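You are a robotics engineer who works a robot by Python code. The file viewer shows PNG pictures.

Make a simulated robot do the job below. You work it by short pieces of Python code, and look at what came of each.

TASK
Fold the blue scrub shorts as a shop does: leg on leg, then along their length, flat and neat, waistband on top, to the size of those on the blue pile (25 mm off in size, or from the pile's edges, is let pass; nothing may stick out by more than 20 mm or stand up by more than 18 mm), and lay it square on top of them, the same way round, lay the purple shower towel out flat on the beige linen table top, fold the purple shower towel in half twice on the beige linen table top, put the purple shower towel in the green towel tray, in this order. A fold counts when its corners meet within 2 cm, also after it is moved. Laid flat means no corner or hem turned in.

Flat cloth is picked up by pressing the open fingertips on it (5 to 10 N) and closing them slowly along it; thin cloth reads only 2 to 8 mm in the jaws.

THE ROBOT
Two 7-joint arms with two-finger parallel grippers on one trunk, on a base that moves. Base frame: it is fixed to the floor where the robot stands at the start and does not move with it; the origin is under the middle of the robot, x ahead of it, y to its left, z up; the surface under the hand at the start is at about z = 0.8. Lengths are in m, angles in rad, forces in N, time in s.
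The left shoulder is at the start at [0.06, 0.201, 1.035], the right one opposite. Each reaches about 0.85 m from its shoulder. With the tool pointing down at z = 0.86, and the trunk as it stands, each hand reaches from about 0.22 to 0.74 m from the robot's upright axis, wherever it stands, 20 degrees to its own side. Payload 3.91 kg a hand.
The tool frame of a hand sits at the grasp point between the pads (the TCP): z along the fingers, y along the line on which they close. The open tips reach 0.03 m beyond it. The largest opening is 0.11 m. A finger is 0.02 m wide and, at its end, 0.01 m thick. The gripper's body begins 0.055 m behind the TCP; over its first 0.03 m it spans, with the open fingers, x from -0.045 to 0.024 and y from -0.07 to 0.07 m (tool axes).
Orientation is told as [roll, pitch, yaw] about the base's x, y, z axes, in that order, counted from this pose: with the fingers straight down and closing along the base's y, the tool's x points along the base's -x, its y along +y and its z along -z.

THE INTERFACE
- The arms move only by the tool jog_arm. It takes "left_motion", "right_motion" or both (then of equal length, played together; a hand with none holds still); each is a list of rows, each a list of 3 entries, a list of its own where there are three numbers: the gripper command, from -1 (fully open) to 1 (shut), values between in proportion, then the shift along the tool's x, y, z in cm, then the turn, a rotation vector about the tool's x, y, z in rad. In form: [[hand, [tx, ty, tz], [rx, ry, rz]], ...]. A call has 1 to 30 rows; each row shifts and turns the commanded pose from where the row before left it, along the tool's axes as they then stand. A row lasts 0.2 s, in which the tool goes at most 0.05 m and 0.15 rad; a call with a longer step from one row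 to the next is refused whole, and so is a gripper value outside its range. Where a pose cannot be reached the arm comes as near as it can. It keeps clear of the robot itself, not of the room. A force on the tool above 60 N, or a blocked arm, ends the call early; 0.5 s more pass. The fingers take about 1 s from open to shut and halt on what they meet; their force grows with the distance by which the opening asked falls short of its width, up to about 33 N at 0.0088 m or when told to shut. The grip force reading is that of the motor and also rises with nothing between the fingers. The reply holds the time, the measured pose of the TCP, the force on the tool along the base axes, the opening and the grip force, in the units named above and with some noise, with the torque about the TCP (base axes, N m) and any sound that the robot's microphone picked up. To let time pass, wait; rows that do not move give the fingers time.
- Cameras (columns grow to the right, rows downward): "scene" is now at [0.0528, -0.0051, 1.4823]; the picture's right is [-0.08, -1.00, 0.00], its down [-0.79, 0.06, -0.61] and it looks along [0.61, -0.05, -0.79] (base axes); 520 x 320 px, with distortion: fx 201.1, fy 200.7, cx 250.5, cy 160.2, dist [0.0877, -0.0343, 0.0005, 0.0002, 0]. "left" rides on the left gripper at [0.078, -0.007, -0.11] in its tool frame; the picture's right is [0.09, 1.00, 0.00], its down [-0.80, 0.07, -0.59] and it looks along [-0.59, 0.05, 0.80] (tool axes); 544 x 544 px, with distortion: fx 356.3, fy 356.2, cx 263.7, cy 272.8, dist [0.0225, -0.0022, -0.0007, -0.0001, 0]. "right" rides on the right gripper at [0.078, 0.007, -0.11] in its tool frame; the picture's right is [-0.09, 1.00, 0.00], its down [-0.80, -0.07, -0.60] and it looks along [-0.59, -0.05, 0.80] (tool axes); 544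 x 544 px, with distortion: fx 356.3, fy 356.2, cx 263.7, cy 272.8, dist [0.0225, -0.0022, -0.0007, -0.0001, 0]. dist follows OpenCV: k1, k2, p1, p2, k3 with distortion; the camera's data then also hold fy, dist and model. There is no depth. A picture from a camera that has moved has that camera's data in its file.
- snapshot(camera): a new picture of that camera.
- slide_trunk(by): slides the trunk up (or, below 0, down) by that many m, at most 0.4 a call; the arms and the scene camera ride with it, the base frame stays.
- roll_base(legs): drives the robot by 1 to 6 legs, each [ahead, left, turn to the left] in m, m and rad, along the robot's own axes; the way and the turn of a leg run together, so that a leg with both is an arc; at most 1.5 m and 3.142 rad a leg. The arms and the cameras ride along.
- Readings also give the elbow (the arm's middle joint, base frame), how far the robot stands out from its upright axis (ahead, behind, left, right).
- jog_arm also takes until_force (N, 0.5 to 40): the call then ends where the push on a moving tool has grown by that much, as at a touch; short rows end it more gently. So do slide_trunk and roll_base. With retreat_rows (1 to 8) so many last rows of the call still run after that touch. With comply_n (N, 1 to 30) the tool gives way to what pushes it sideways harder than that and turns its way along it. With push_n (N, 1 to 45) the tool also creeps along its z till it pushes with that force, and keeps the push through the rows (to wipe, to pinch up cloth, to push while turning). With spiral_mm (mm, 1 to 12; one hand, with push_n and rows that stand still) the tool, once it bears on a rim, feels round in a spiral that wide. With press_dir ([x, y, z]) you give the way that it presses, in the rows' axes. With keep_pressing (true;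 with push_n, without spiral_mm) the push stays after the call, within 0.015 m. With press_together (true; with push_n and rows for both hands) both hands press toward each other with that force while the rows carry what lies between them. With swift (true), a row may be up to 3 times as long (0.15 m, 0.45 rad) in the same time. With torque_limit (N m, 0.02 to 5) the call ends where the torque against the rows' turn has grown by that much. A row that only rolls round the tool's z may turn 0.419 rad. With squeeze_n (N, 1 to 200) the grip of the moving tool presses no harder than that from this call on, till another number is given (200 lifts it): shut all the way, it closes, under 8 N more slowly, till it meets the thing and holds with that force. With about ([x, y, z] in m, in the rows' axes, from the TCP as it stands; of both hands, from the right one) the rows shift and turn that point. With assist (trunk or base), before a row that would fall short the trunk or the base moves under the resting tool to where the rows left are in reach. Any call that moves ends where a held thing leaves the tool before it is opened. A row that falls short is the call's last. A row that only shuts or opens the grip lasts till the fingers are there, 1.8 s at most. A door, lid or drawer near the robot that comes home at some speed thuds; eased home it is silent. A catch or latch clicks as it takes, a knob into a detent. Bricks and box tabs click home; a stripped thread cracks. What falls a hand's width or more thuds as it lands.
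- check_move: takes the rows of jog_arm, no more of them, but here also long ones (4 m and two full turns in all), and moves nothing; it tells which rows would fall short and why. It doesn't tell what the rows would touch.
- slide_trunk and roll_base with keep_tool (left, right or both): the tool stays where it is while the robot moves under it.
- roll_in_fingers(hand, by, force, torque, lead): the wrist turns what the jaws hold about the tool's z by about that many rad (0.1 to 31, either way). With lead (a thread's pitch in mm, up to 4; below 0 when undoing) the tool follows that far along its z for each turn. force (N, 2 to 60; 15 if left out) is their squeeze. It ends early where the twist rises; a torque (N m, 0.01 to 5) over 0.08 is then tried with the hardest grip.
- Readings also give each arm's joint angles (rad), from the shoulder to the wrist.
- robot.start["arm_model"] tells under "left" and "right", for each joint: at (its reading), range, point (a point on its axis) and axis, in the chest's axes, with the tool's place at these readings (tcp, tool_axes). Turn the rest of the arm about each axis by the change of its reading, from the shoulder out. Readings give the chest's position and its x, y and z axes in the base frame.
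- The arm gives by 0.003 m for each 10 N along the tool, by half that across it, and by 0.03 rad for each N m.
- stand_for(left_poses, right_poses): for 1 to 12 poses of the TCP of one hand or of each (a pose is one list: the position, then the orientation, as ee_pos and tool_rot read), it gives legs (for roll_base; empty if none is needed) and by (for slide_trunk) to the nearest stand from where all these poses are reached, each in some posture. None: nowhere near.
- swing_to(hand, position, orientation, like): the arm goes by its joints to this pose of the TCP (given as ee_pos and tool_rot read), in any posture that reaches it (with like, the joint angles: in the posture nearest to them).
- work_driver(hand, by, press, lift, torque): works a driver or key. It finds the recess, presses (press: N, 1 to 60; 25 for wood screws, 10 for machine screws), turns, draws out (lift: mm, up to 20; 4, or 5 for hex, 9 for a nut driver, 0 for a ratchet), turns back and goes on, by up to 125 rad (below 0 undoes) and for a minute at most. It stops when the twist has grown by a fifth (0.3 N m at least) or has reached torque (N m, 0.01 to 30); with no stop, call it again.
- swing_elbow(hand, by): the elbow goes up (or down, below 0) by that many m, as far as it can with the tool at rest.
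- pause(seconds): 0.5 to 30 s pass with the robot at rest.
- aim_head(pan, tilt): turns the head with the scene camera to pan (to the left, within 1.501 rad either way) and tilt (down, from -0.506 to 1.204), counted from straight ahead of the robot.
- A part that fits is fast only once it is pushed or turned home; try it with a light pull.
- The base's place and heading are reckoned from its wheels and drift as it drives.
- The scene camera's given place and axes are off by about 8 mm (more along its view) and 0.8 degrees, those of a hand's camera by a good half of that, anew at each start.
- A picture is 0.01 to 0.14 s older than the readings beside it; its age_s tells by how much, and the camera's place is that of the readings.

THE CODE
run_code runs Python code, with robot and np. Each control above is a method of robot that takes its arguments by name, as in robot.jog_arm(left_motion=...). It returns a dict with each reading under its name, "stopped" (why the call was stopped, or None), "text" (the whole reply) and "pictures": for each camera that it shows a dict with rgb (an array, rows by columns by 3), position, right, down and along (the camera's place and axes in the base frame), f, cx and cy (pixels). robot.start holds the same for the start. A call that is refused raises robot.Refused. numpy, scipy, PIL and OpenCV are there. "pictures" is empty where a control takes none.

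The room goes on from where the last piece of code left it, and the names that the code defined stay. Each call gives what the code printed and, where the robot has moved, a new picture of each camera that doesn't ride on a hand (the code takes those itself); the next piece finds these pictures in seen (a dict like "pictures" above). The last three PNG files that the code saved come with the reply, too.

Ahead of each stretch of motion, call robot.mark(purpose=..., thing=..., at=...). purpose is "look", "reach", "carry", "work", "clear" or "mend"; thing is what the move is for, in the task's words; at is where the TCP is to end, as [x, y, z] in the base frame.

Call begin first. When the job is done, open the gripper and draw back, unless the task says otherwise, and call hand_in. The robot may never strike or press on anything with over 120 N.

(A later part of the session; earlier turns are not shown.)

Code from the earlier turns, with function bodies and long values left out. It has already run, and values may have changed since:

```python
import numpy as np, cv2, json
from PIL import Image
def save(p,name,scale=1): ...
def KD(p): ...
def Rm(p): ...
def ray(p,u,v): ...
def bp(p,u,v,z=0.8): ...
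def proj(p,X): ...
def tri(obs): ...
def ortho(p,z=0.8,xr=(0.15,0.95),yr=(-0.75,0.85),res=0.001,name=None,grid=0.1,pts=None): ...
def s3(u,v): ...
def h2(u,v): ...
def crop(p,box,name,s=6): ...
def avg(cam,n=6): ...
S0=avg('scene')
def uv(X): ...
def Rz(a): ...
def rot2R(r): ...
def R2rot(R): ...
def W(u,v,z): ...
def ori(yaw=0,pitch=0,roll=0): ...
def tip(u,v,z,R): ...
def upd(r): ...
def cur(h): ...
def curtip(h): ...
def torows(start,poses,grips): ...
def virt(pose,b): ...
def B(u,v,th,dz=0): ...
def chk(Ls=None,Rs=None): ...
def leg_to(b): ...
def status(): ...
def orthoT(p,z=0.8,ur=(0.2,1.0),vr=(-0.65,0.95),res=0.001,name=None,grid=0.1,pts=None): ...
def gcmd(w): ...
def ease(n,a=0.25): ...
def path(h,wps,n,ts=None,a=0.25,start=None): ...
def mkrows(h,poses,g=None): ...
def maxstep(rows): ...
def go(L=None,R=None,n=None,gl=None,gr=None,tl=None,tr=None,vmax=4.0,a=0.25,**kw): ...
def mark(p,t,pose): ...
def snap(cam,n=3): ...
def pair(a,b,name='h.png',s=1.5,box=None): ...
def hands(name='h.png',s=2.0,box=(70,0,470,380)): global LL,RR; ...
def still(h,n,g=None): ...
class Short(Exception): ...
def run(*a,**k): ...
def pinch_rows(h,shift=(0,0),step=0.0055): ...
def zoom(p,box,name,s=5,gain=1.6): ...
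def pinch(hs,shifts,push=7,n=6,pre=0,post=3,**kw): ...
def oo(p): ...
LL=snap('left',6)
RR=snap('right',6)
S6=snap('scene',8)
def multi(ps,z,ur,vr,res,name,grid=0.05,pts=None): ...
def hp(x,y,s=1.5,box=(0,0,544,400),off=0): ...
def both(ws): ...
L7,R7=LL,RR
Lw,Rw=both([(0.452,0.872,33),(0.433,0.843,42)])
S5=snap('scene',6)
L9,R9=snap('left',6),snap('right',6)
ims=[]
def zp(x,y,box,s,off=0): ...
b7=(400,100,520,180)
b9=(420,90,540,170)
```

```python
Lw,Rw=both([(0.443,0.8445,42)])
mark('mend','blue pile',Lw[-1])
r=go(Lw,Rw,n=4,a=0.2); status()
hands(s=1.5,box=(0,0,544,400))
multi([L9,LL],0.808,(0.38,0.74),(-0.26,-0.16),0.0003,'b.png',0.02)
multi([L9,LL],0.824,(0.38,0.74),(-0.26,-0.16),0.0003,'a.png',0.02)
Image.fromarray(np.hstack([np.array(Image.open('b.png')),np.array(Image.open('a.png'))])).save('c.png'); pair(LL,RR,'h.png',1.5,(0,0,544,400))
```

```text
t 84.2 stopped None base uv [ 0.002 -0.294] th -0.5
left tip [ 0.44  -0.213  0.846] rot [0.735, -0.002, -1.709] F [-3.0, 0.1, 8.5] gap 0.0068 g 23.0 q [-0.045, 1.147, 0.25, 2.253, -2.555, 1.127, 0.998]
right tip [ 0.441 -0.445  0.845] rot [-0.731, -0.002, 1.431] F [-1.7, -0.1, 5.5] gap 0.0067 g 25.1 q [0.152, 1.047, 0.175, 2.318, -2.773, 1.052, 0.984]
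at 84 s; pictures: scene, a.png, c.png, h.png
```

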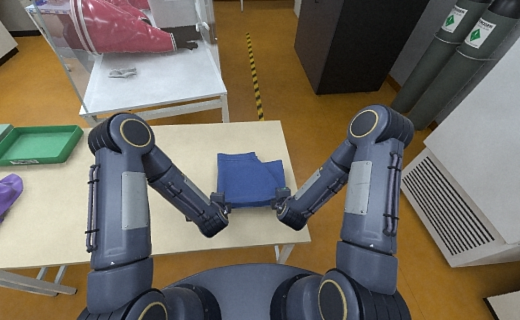

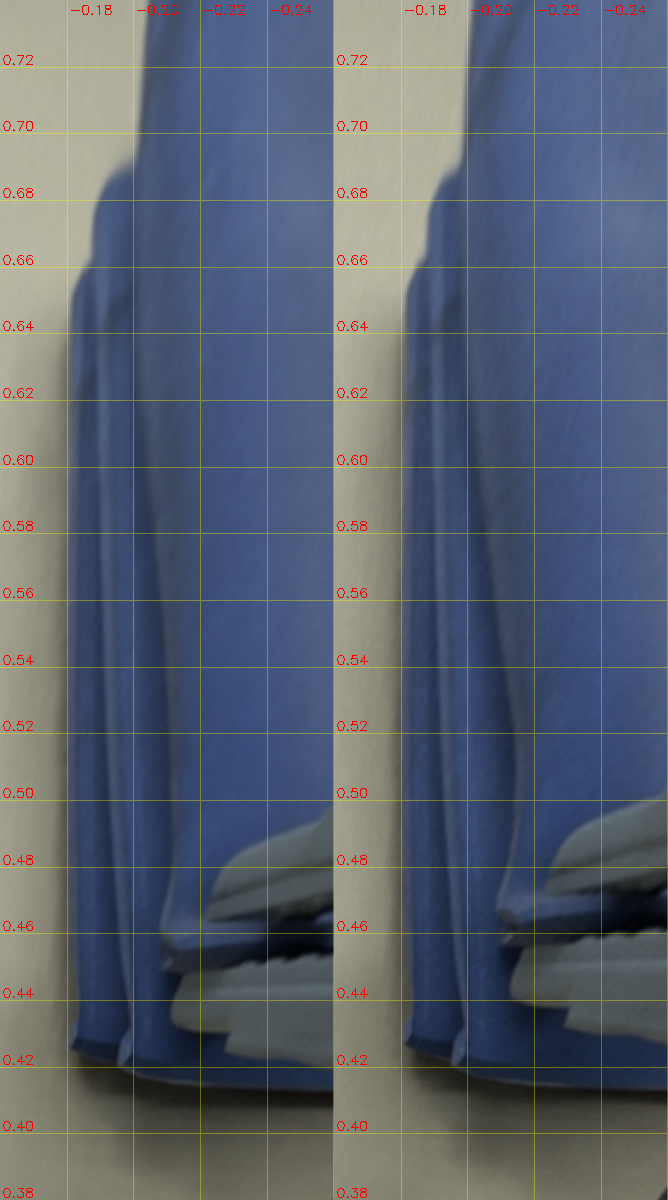

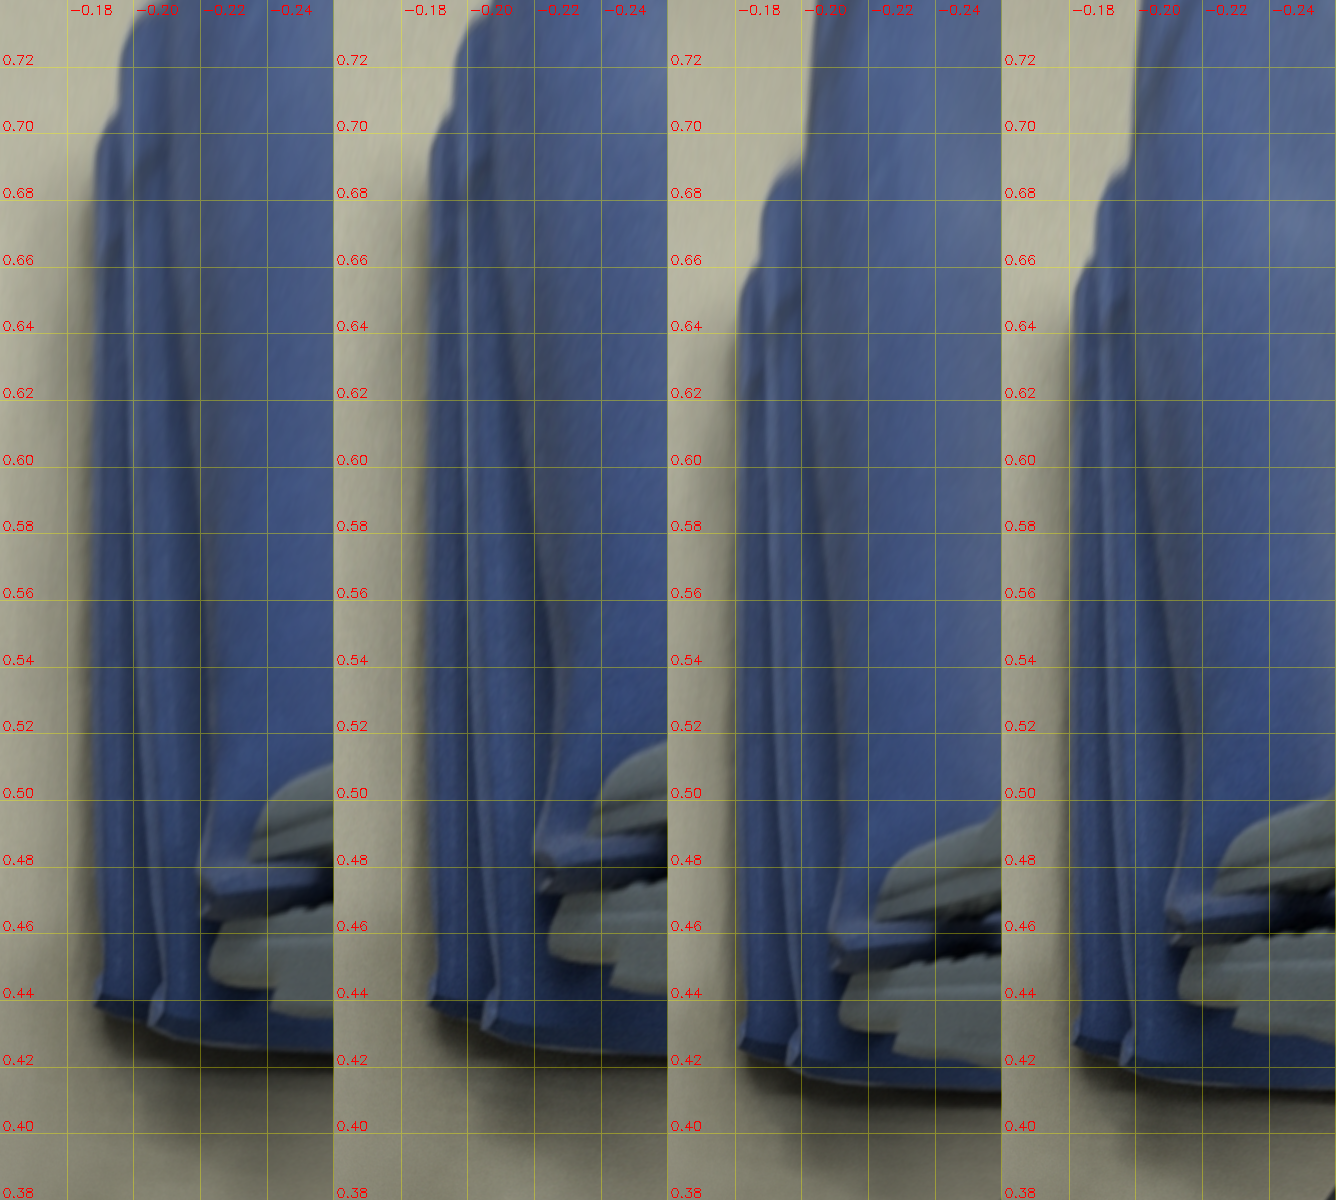

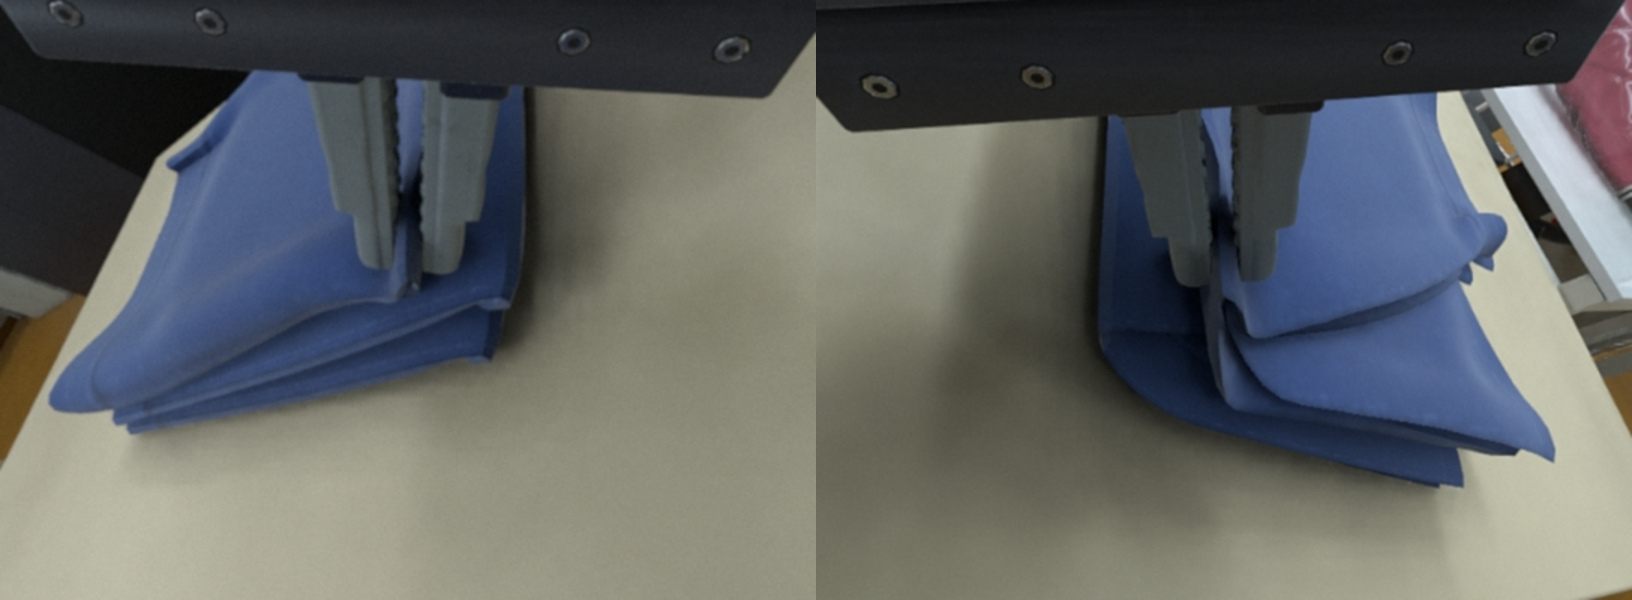

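```python
Lw,Rw=both([(0.431,0.849,42)])
mark('carry','blue scrub shorts',Lw[-1])
r=go(Lw,Rw,n=3,a=0.2)
Lw,Rw=both([(0.428,0.854,42)])
mark('clear','blue scrub shorts',both([(0.385,0.875,30)])[0][0])
r=go(Lw,Rw,n=3,a=0,gl=gcmd(0.026),gr=gcmd(0.026)); status()
hands('a.png',s=1.5,box=(0,0,544,400))
Lw,Rw=both([(0.408,0.868,39),(0.383,0.872,30)])
r=go(Lw,Rw,n=6); status()
hands(s=1.5,box=(0,0,544,400))
S5=snap('scene',6); crop(S5,(190,130,320,240),'b.png',9)
```

```text
t 85.9 stopped None base uv [ 0.002 -0.294] th -0.5
left tip [ 0.427 -0.212  0.854] rot [0.731, 0.007, -1.707] F [0.3, 0.3, 0.0] gap 0.0258 g 0.0 q [-0.065, 1.133, 0.264, 2.3, -2.524, 1.164, 1.009]
right tip [ 0.428 -0.445  0.854] rot [-0.736, 0.003, 1.442] F [0.7, 0.4, -0.4] gap 0.0257 g 0.1 q [0.147, 1.031, 0.18, 2.375, -2.777, 1.093, 0.991]
t 87.5 stopped None base uv [ 0.002 -0.294] th -0.5
left tip [ 0.384 -0.213  0.873] rot [0.52, 0.0, -1.702] F [0.3, 0.2, 0.2] gap 0.0258 g 0.0 q [-0.084, 0.963, 0.342, 2.365, -2.231, 0.937, 0.859]
right tip [ 0.384 -0.444  0.873] rot [-0.524, 0.0, 1.435] F [0.6, 0.5, 0.0] gap 0.0257 g 0.1 q [0.079, 0.838, 0.213, 2.447, -2.48, 0.82, 0.866]
at 87 s; pictures: scene, a.png, h.png, b.png
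```

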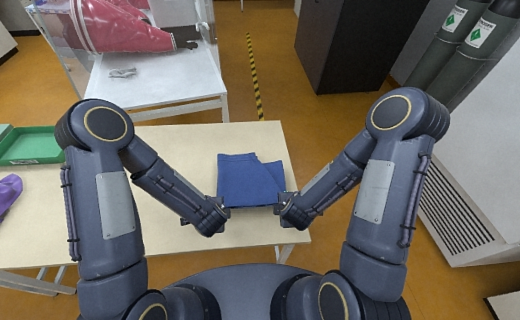

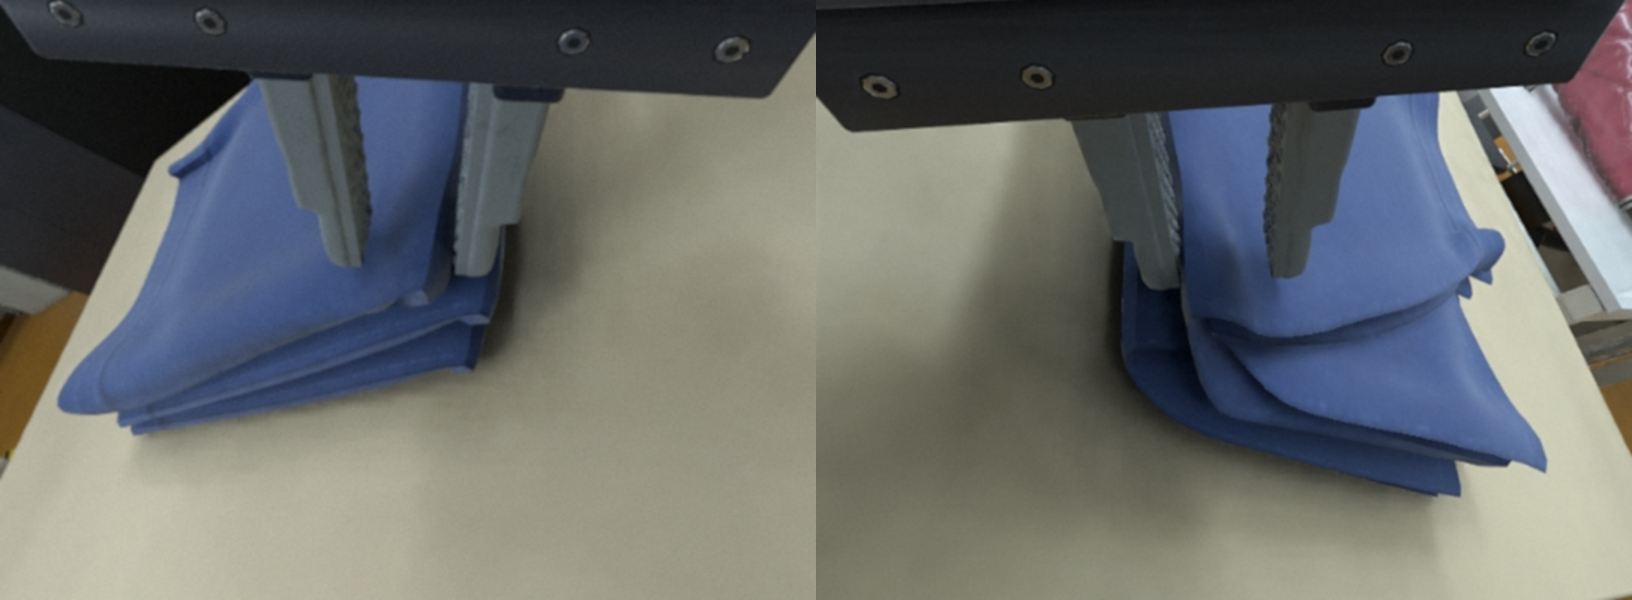

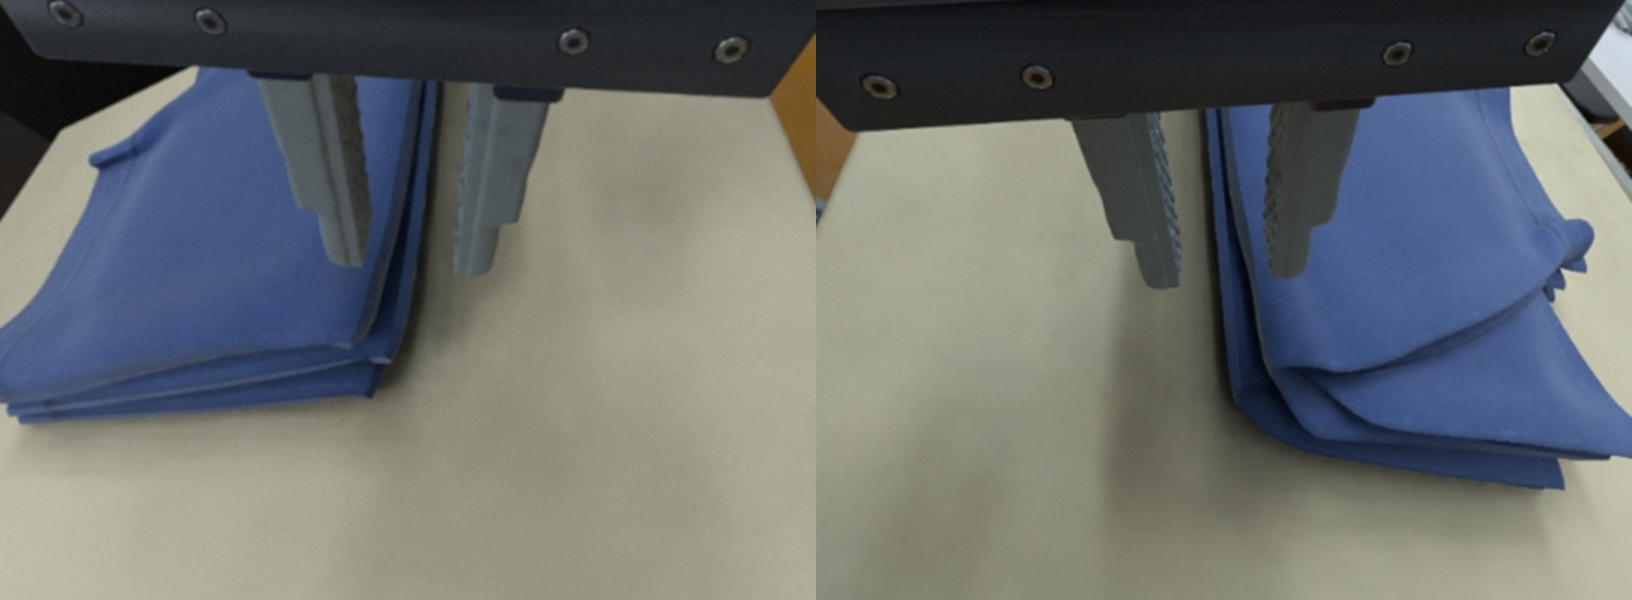

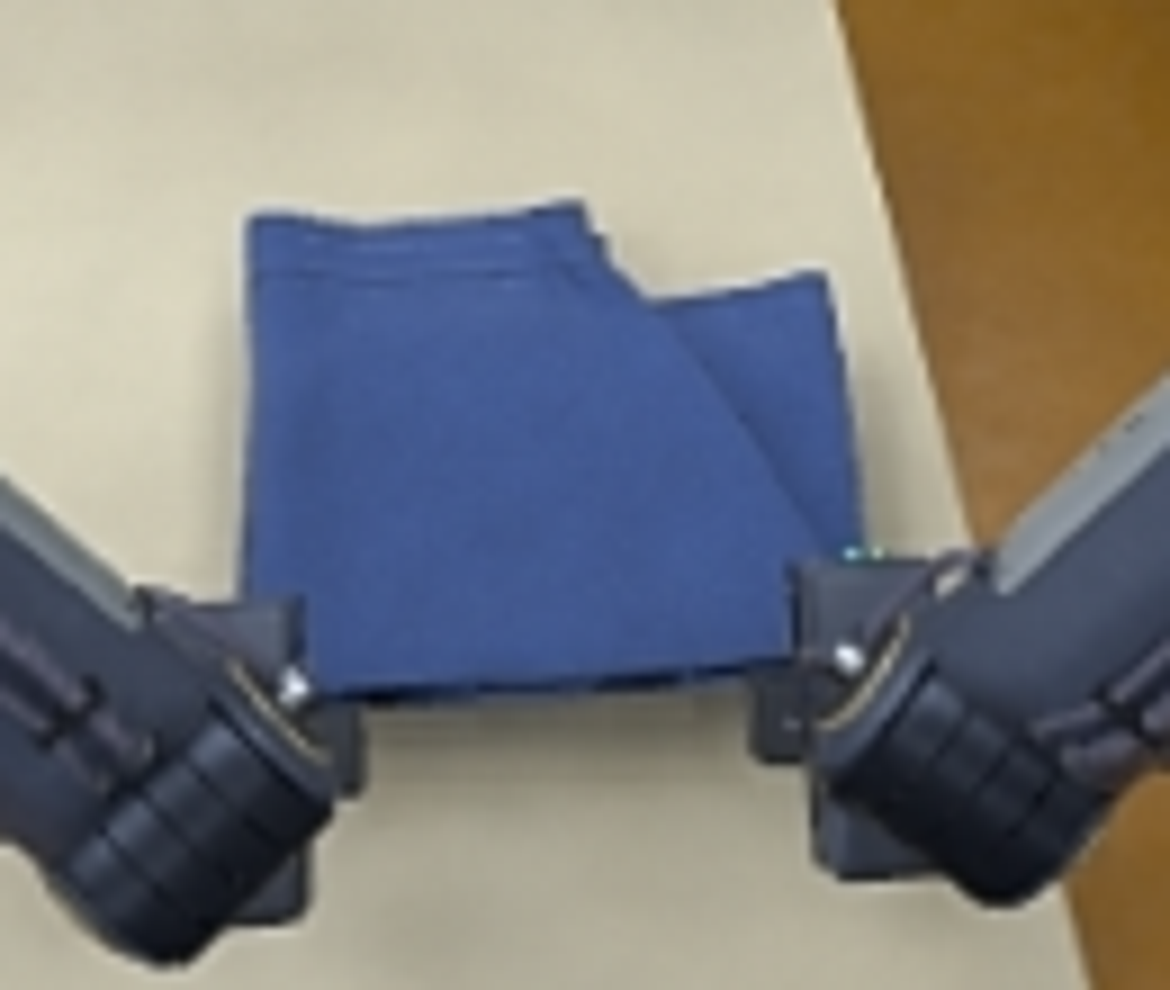

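```python
vL,vR=-0.228,-0.432
Lw,Rw=both([(0.385,0.84,20),(0.397,0.824,15)])
mark('mend','blue pile',both([(0.424,0.824,15)])[0][0])
r=go(Lw,Rw,n=6,gl=gcmd(0.0),gr=gcmd(0.0)); status()
hands('a.png',s=1.5,box=(0,0,544,400))
Lw,Rw=both([(0.416,0.824,15)])
r=go(Lw,Rw,n=5,a=0,until_force=6); status()
hands(s=1.5,box=(0,0,544,400))
multi([LL],0.808,(0.38,0.74),(-0.26,-0.16),0.0003,'/tmp/b.png',0.02)
multi([LL],0.824,(0.38,0.74),(-0.26,-0.16),0.0003,'/tmp/a.png',0.02)
multi([RR],0.824,(0.38,0.74),(-0.52,-0.38),0.0003,'/tmp/c.png',0.02)
Image.fromarray(np.hstack([np.array(Image.open(f'/tmp/{k}.png')) for k in 'bac'])).save('c.png'); pair(LL,RR,'h.png',1.5,(0,0,544,400))
```

```text
t 89.0 stopped None base uv [ 0.002 -0.294] th -0.5
left tip [ 0.397 -0.227  0.824] rot [0.262, -0.003, -1.703] F [-0.1, 0.3, 0.3] gap 0.0 g 25.9 q [-0.079, 1.04, 0.278, 2.119, -1.874, 0.656, 0.463]
right tip [ 0.397 -0.433  0.824] rot [-0.26, 0.0, 1.433] F [0.3, 0.1, 0.0] gap 0.0 g 25.7 q [-0.065, 0.922, 0.04, 2.192, -2.061, 0.447, 0.52]
t 90.5 stopped None base uv [ 0.002 -0.294] th -0.5
left tip [ 0.416 -0.227  0.824] rot [0.263, -0.003, -1.703] F [-0.7, 0.1, 0.1] gap 0.0 g 25.7 q [-0.075, 1.037, 0.265, 2.061, -1.806, 0.63, 0.368]
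right tip [ 0.416 -0.431  0.824] rot [-0.258, 0.0, 1.435] F [-0.9, 0.5, -0.1] gap 0.0 g 25.6 q [-0.103, 0.925, -0.003, 2.131, -1.958, 0.391, 0.421]
at 90 s; pictures: scene, c.png, c.png, h.png
```

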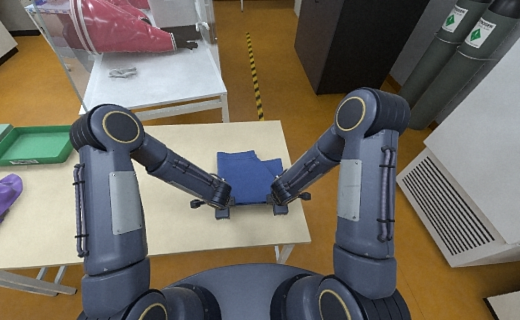

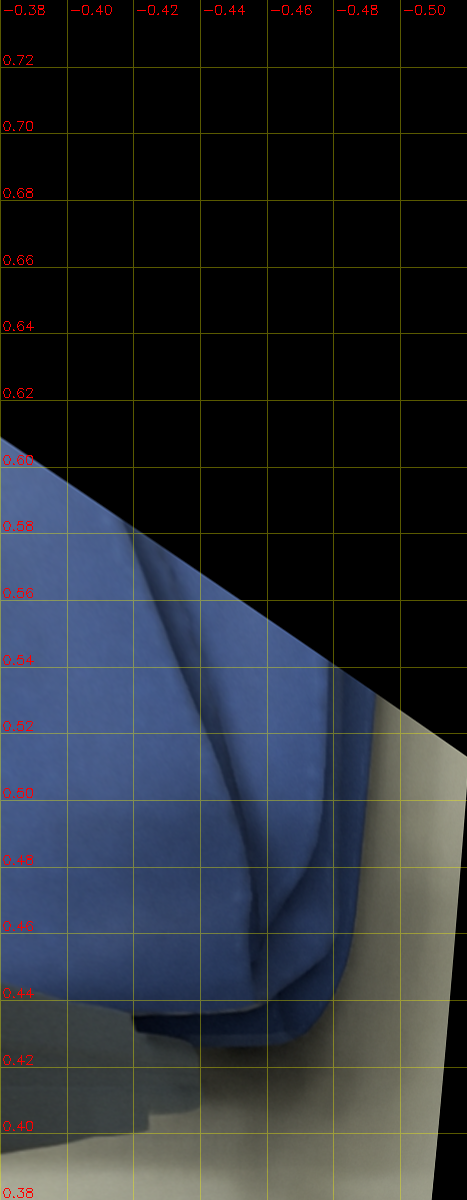

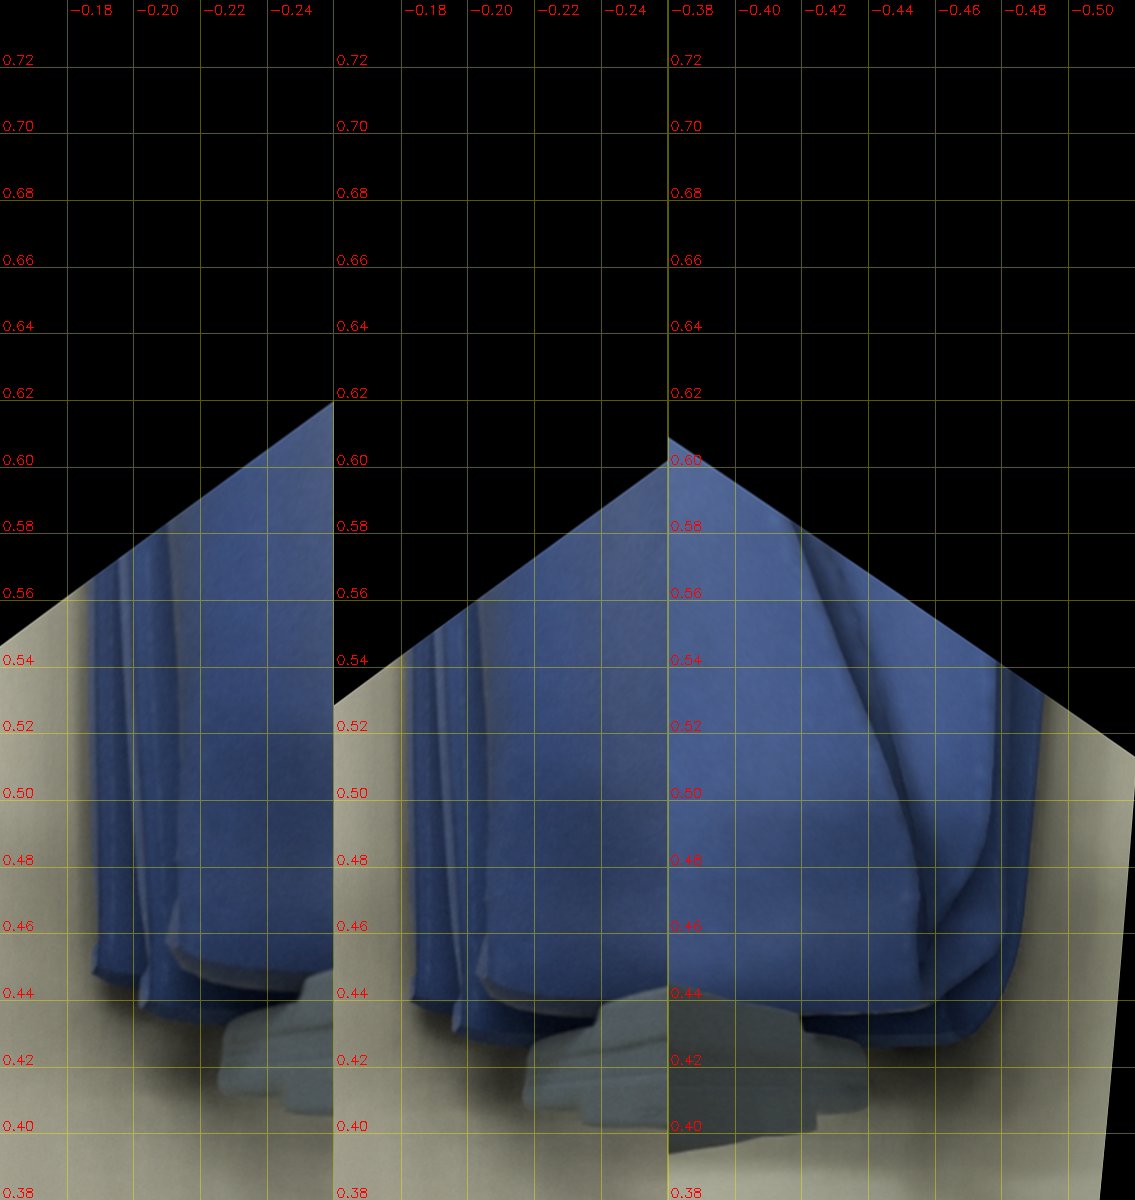

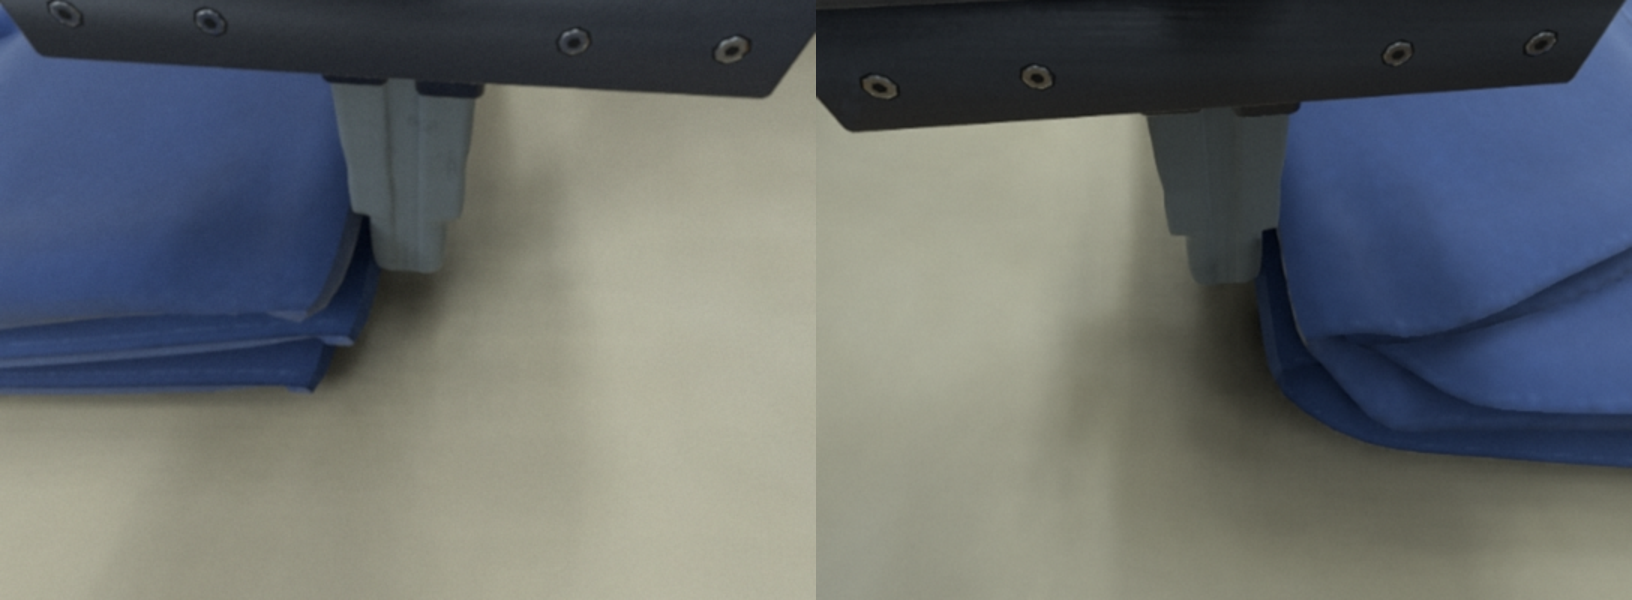

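```python
L10,R10=LL,RR
zoom(R9,(20,70,160,270),'a.png',6,1.8); zoom(R7,(60,60,200,270),'b.png',6,1.8)
Image.fromarray(np.hstack([np.array(Image.open('a.png'))[:1200],np.array(Image.open('b.png'))[:1200]])).save('c.png')
S7=snap('scene',10); multi([S6,S7],0.83,(0.36,0.76),(-0.53,-0.15),0.0005,'a.png',0.05)
```

```text
at 90 s; pictures: c.png, t.png, a.png
```

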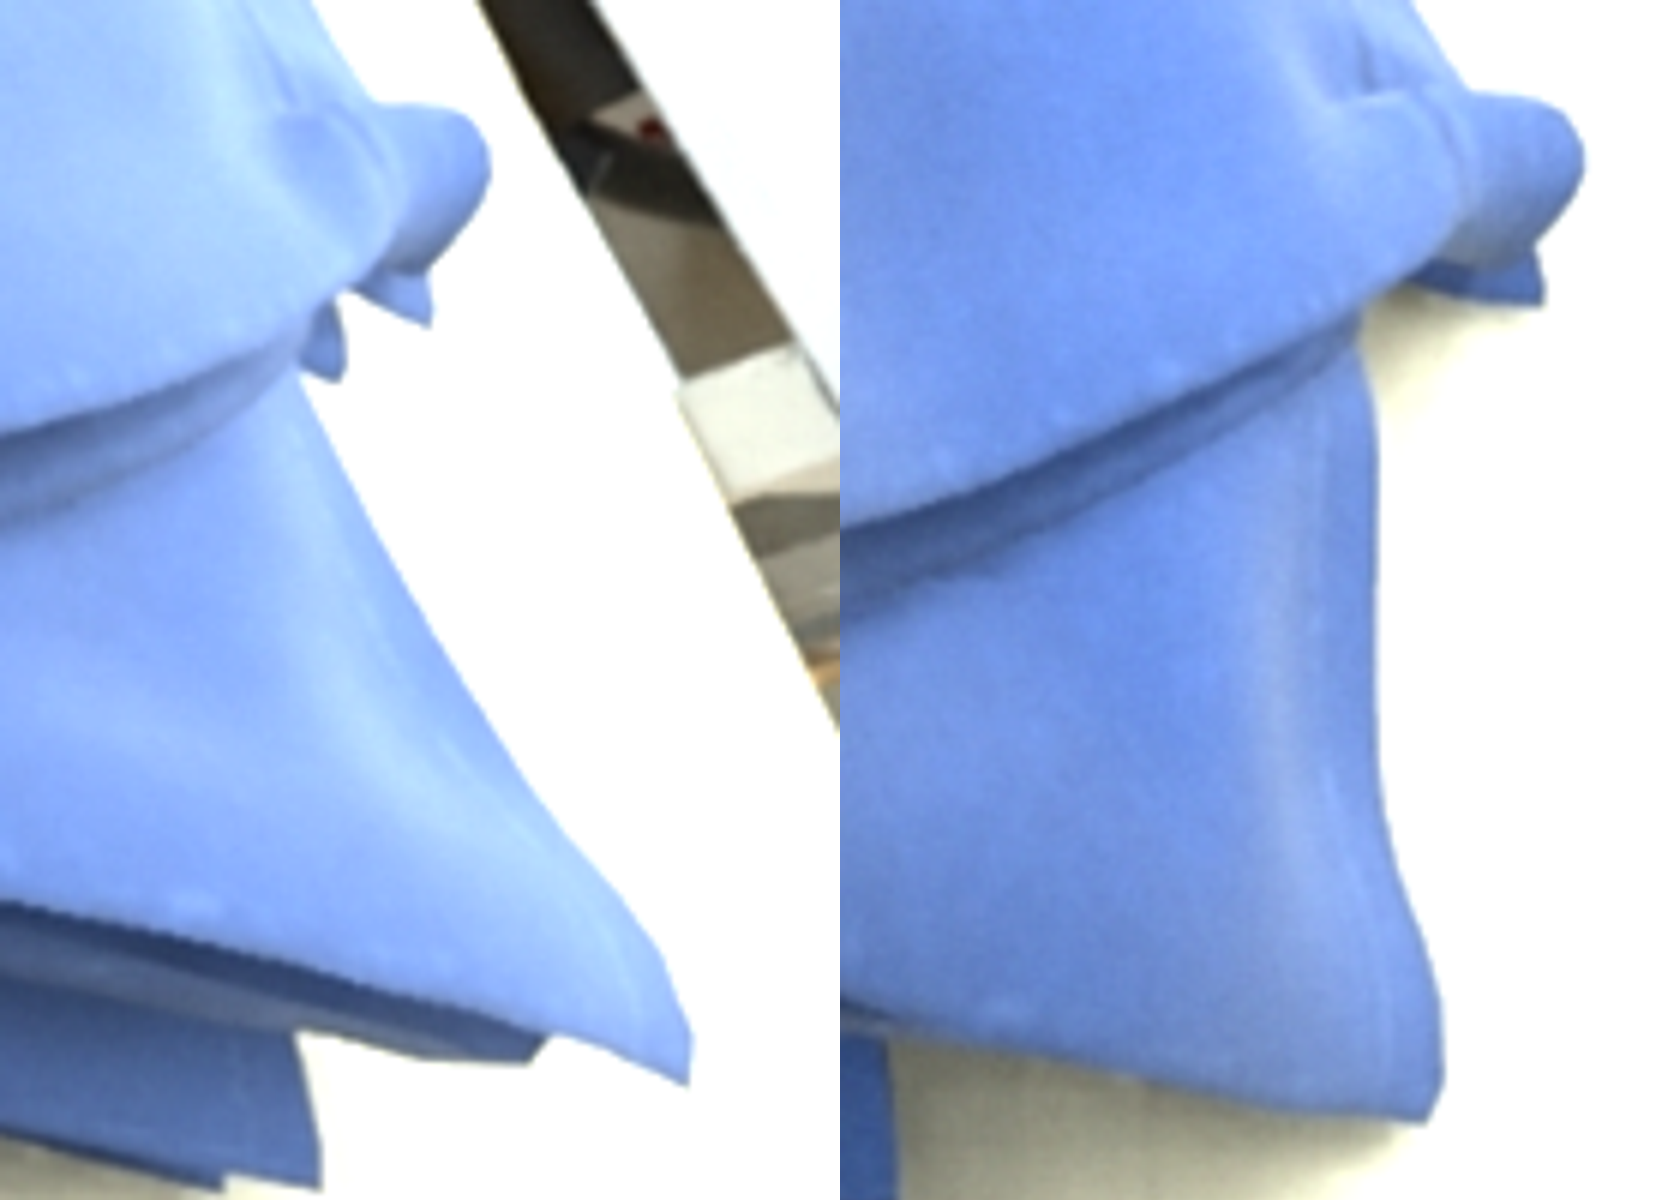

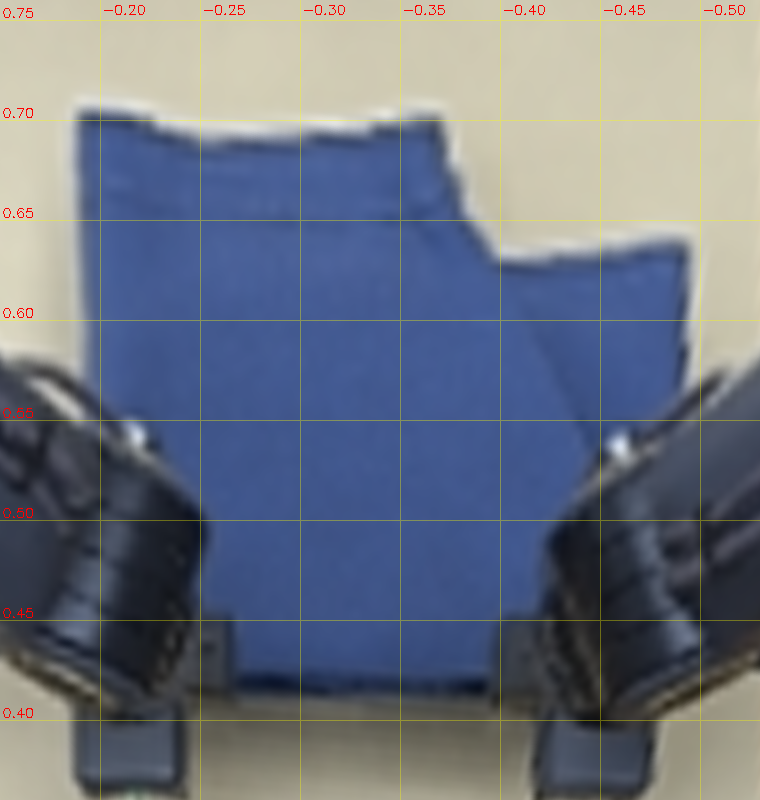

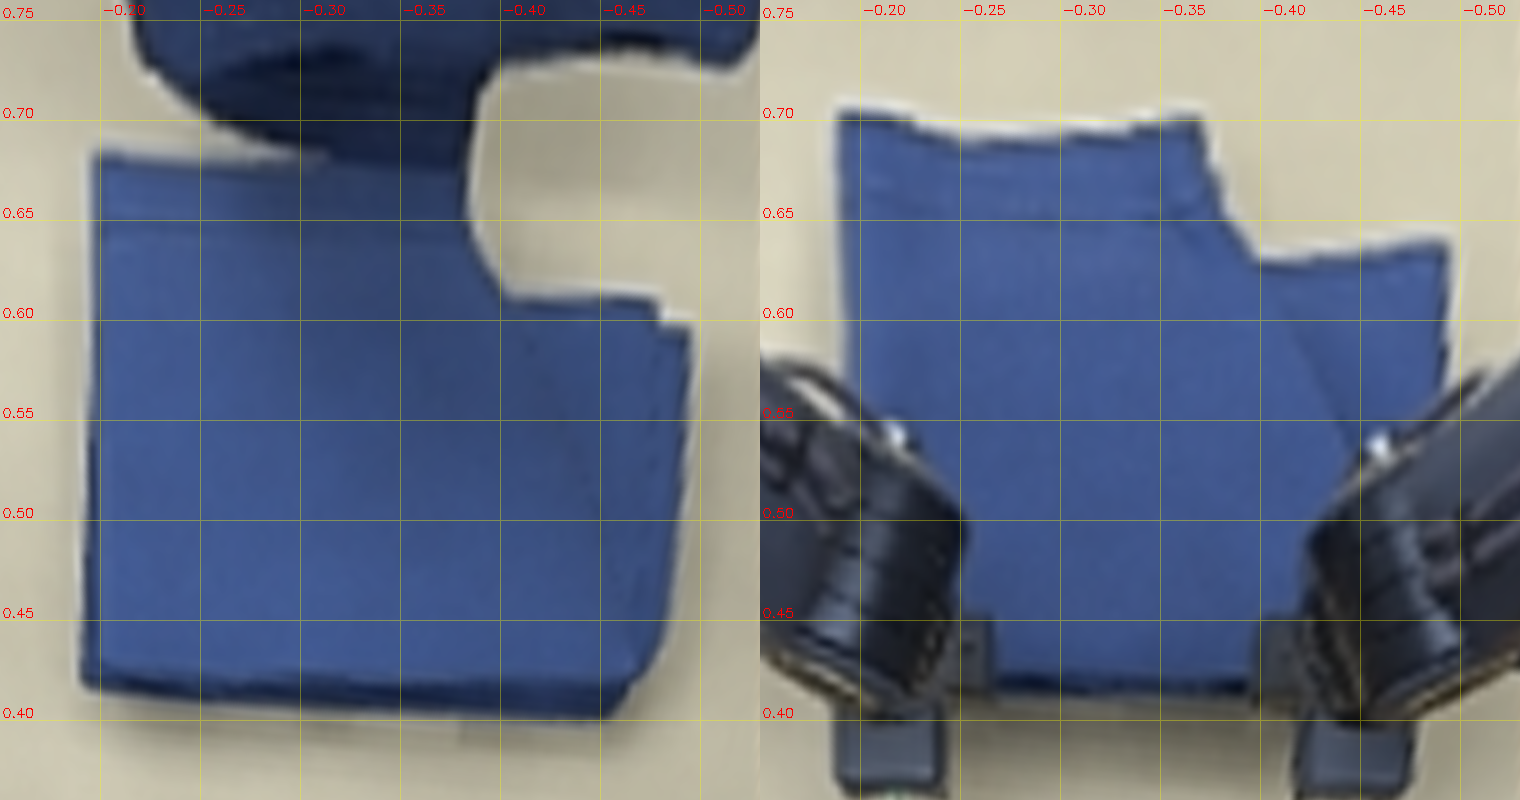

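```python
Lw=[tip(0.402,-0.226,0.85,oo(15)[0]),tip(0.46,-0.215,0.915,oo(12)[0]),tip(0.60,-0.205,0.925,oo(8)[0])]
Rw=[tip(0.402,-0.432,0.85,oo(15)[1]),tip(0.46,-0.43,0.915,oo(12)[1]),tip(0.60,-0.42,0.925,oo(8)[1])]
mark('reach','blue scrub shorts',tip(0.68,-0.21,0.85,oo(15)[0]))
r=go(Lw,Rw,n=11,gl=gcmd(0.016),gr=gcmd(0.016)); status()
LL=snap('left',6);RR=snap('right',6);L11,R11=LL,RR
multi([LL,RR],0.84,(0.38,0.76),(-0.53,-0.15),0.0005,'a.png',0.05)
zoom(LL,(60,40,544,360),'b.png',3,1.5); zoom(RR,(0,40,484,360),'c.png',3,1.5)
```

```text
t 93.0 stopped None base uv [ 0.002 -0.294] th -0.5
left tip [ 0.6   -0.206  0.926] rot [0.143, 0.003, -1.71] F [0.0, 0.2, 0.3] gap 0.016 g 0.0 q [0.066, 1.056, 0.506, 1.304, -1.0, 1.03, -0.784]
right tip [ 0.599 -0.419  0.925] rot [-0.141, 0.004, 1.442] F [0.1, 0.2, 0.0] gap 0.016 g 0.0 q [0.021, 0.979, 0.304, 1.333, -0.81, 0.925, -0.939]
at 93 s; pictures: scene, a.png, b.png, c.png
```

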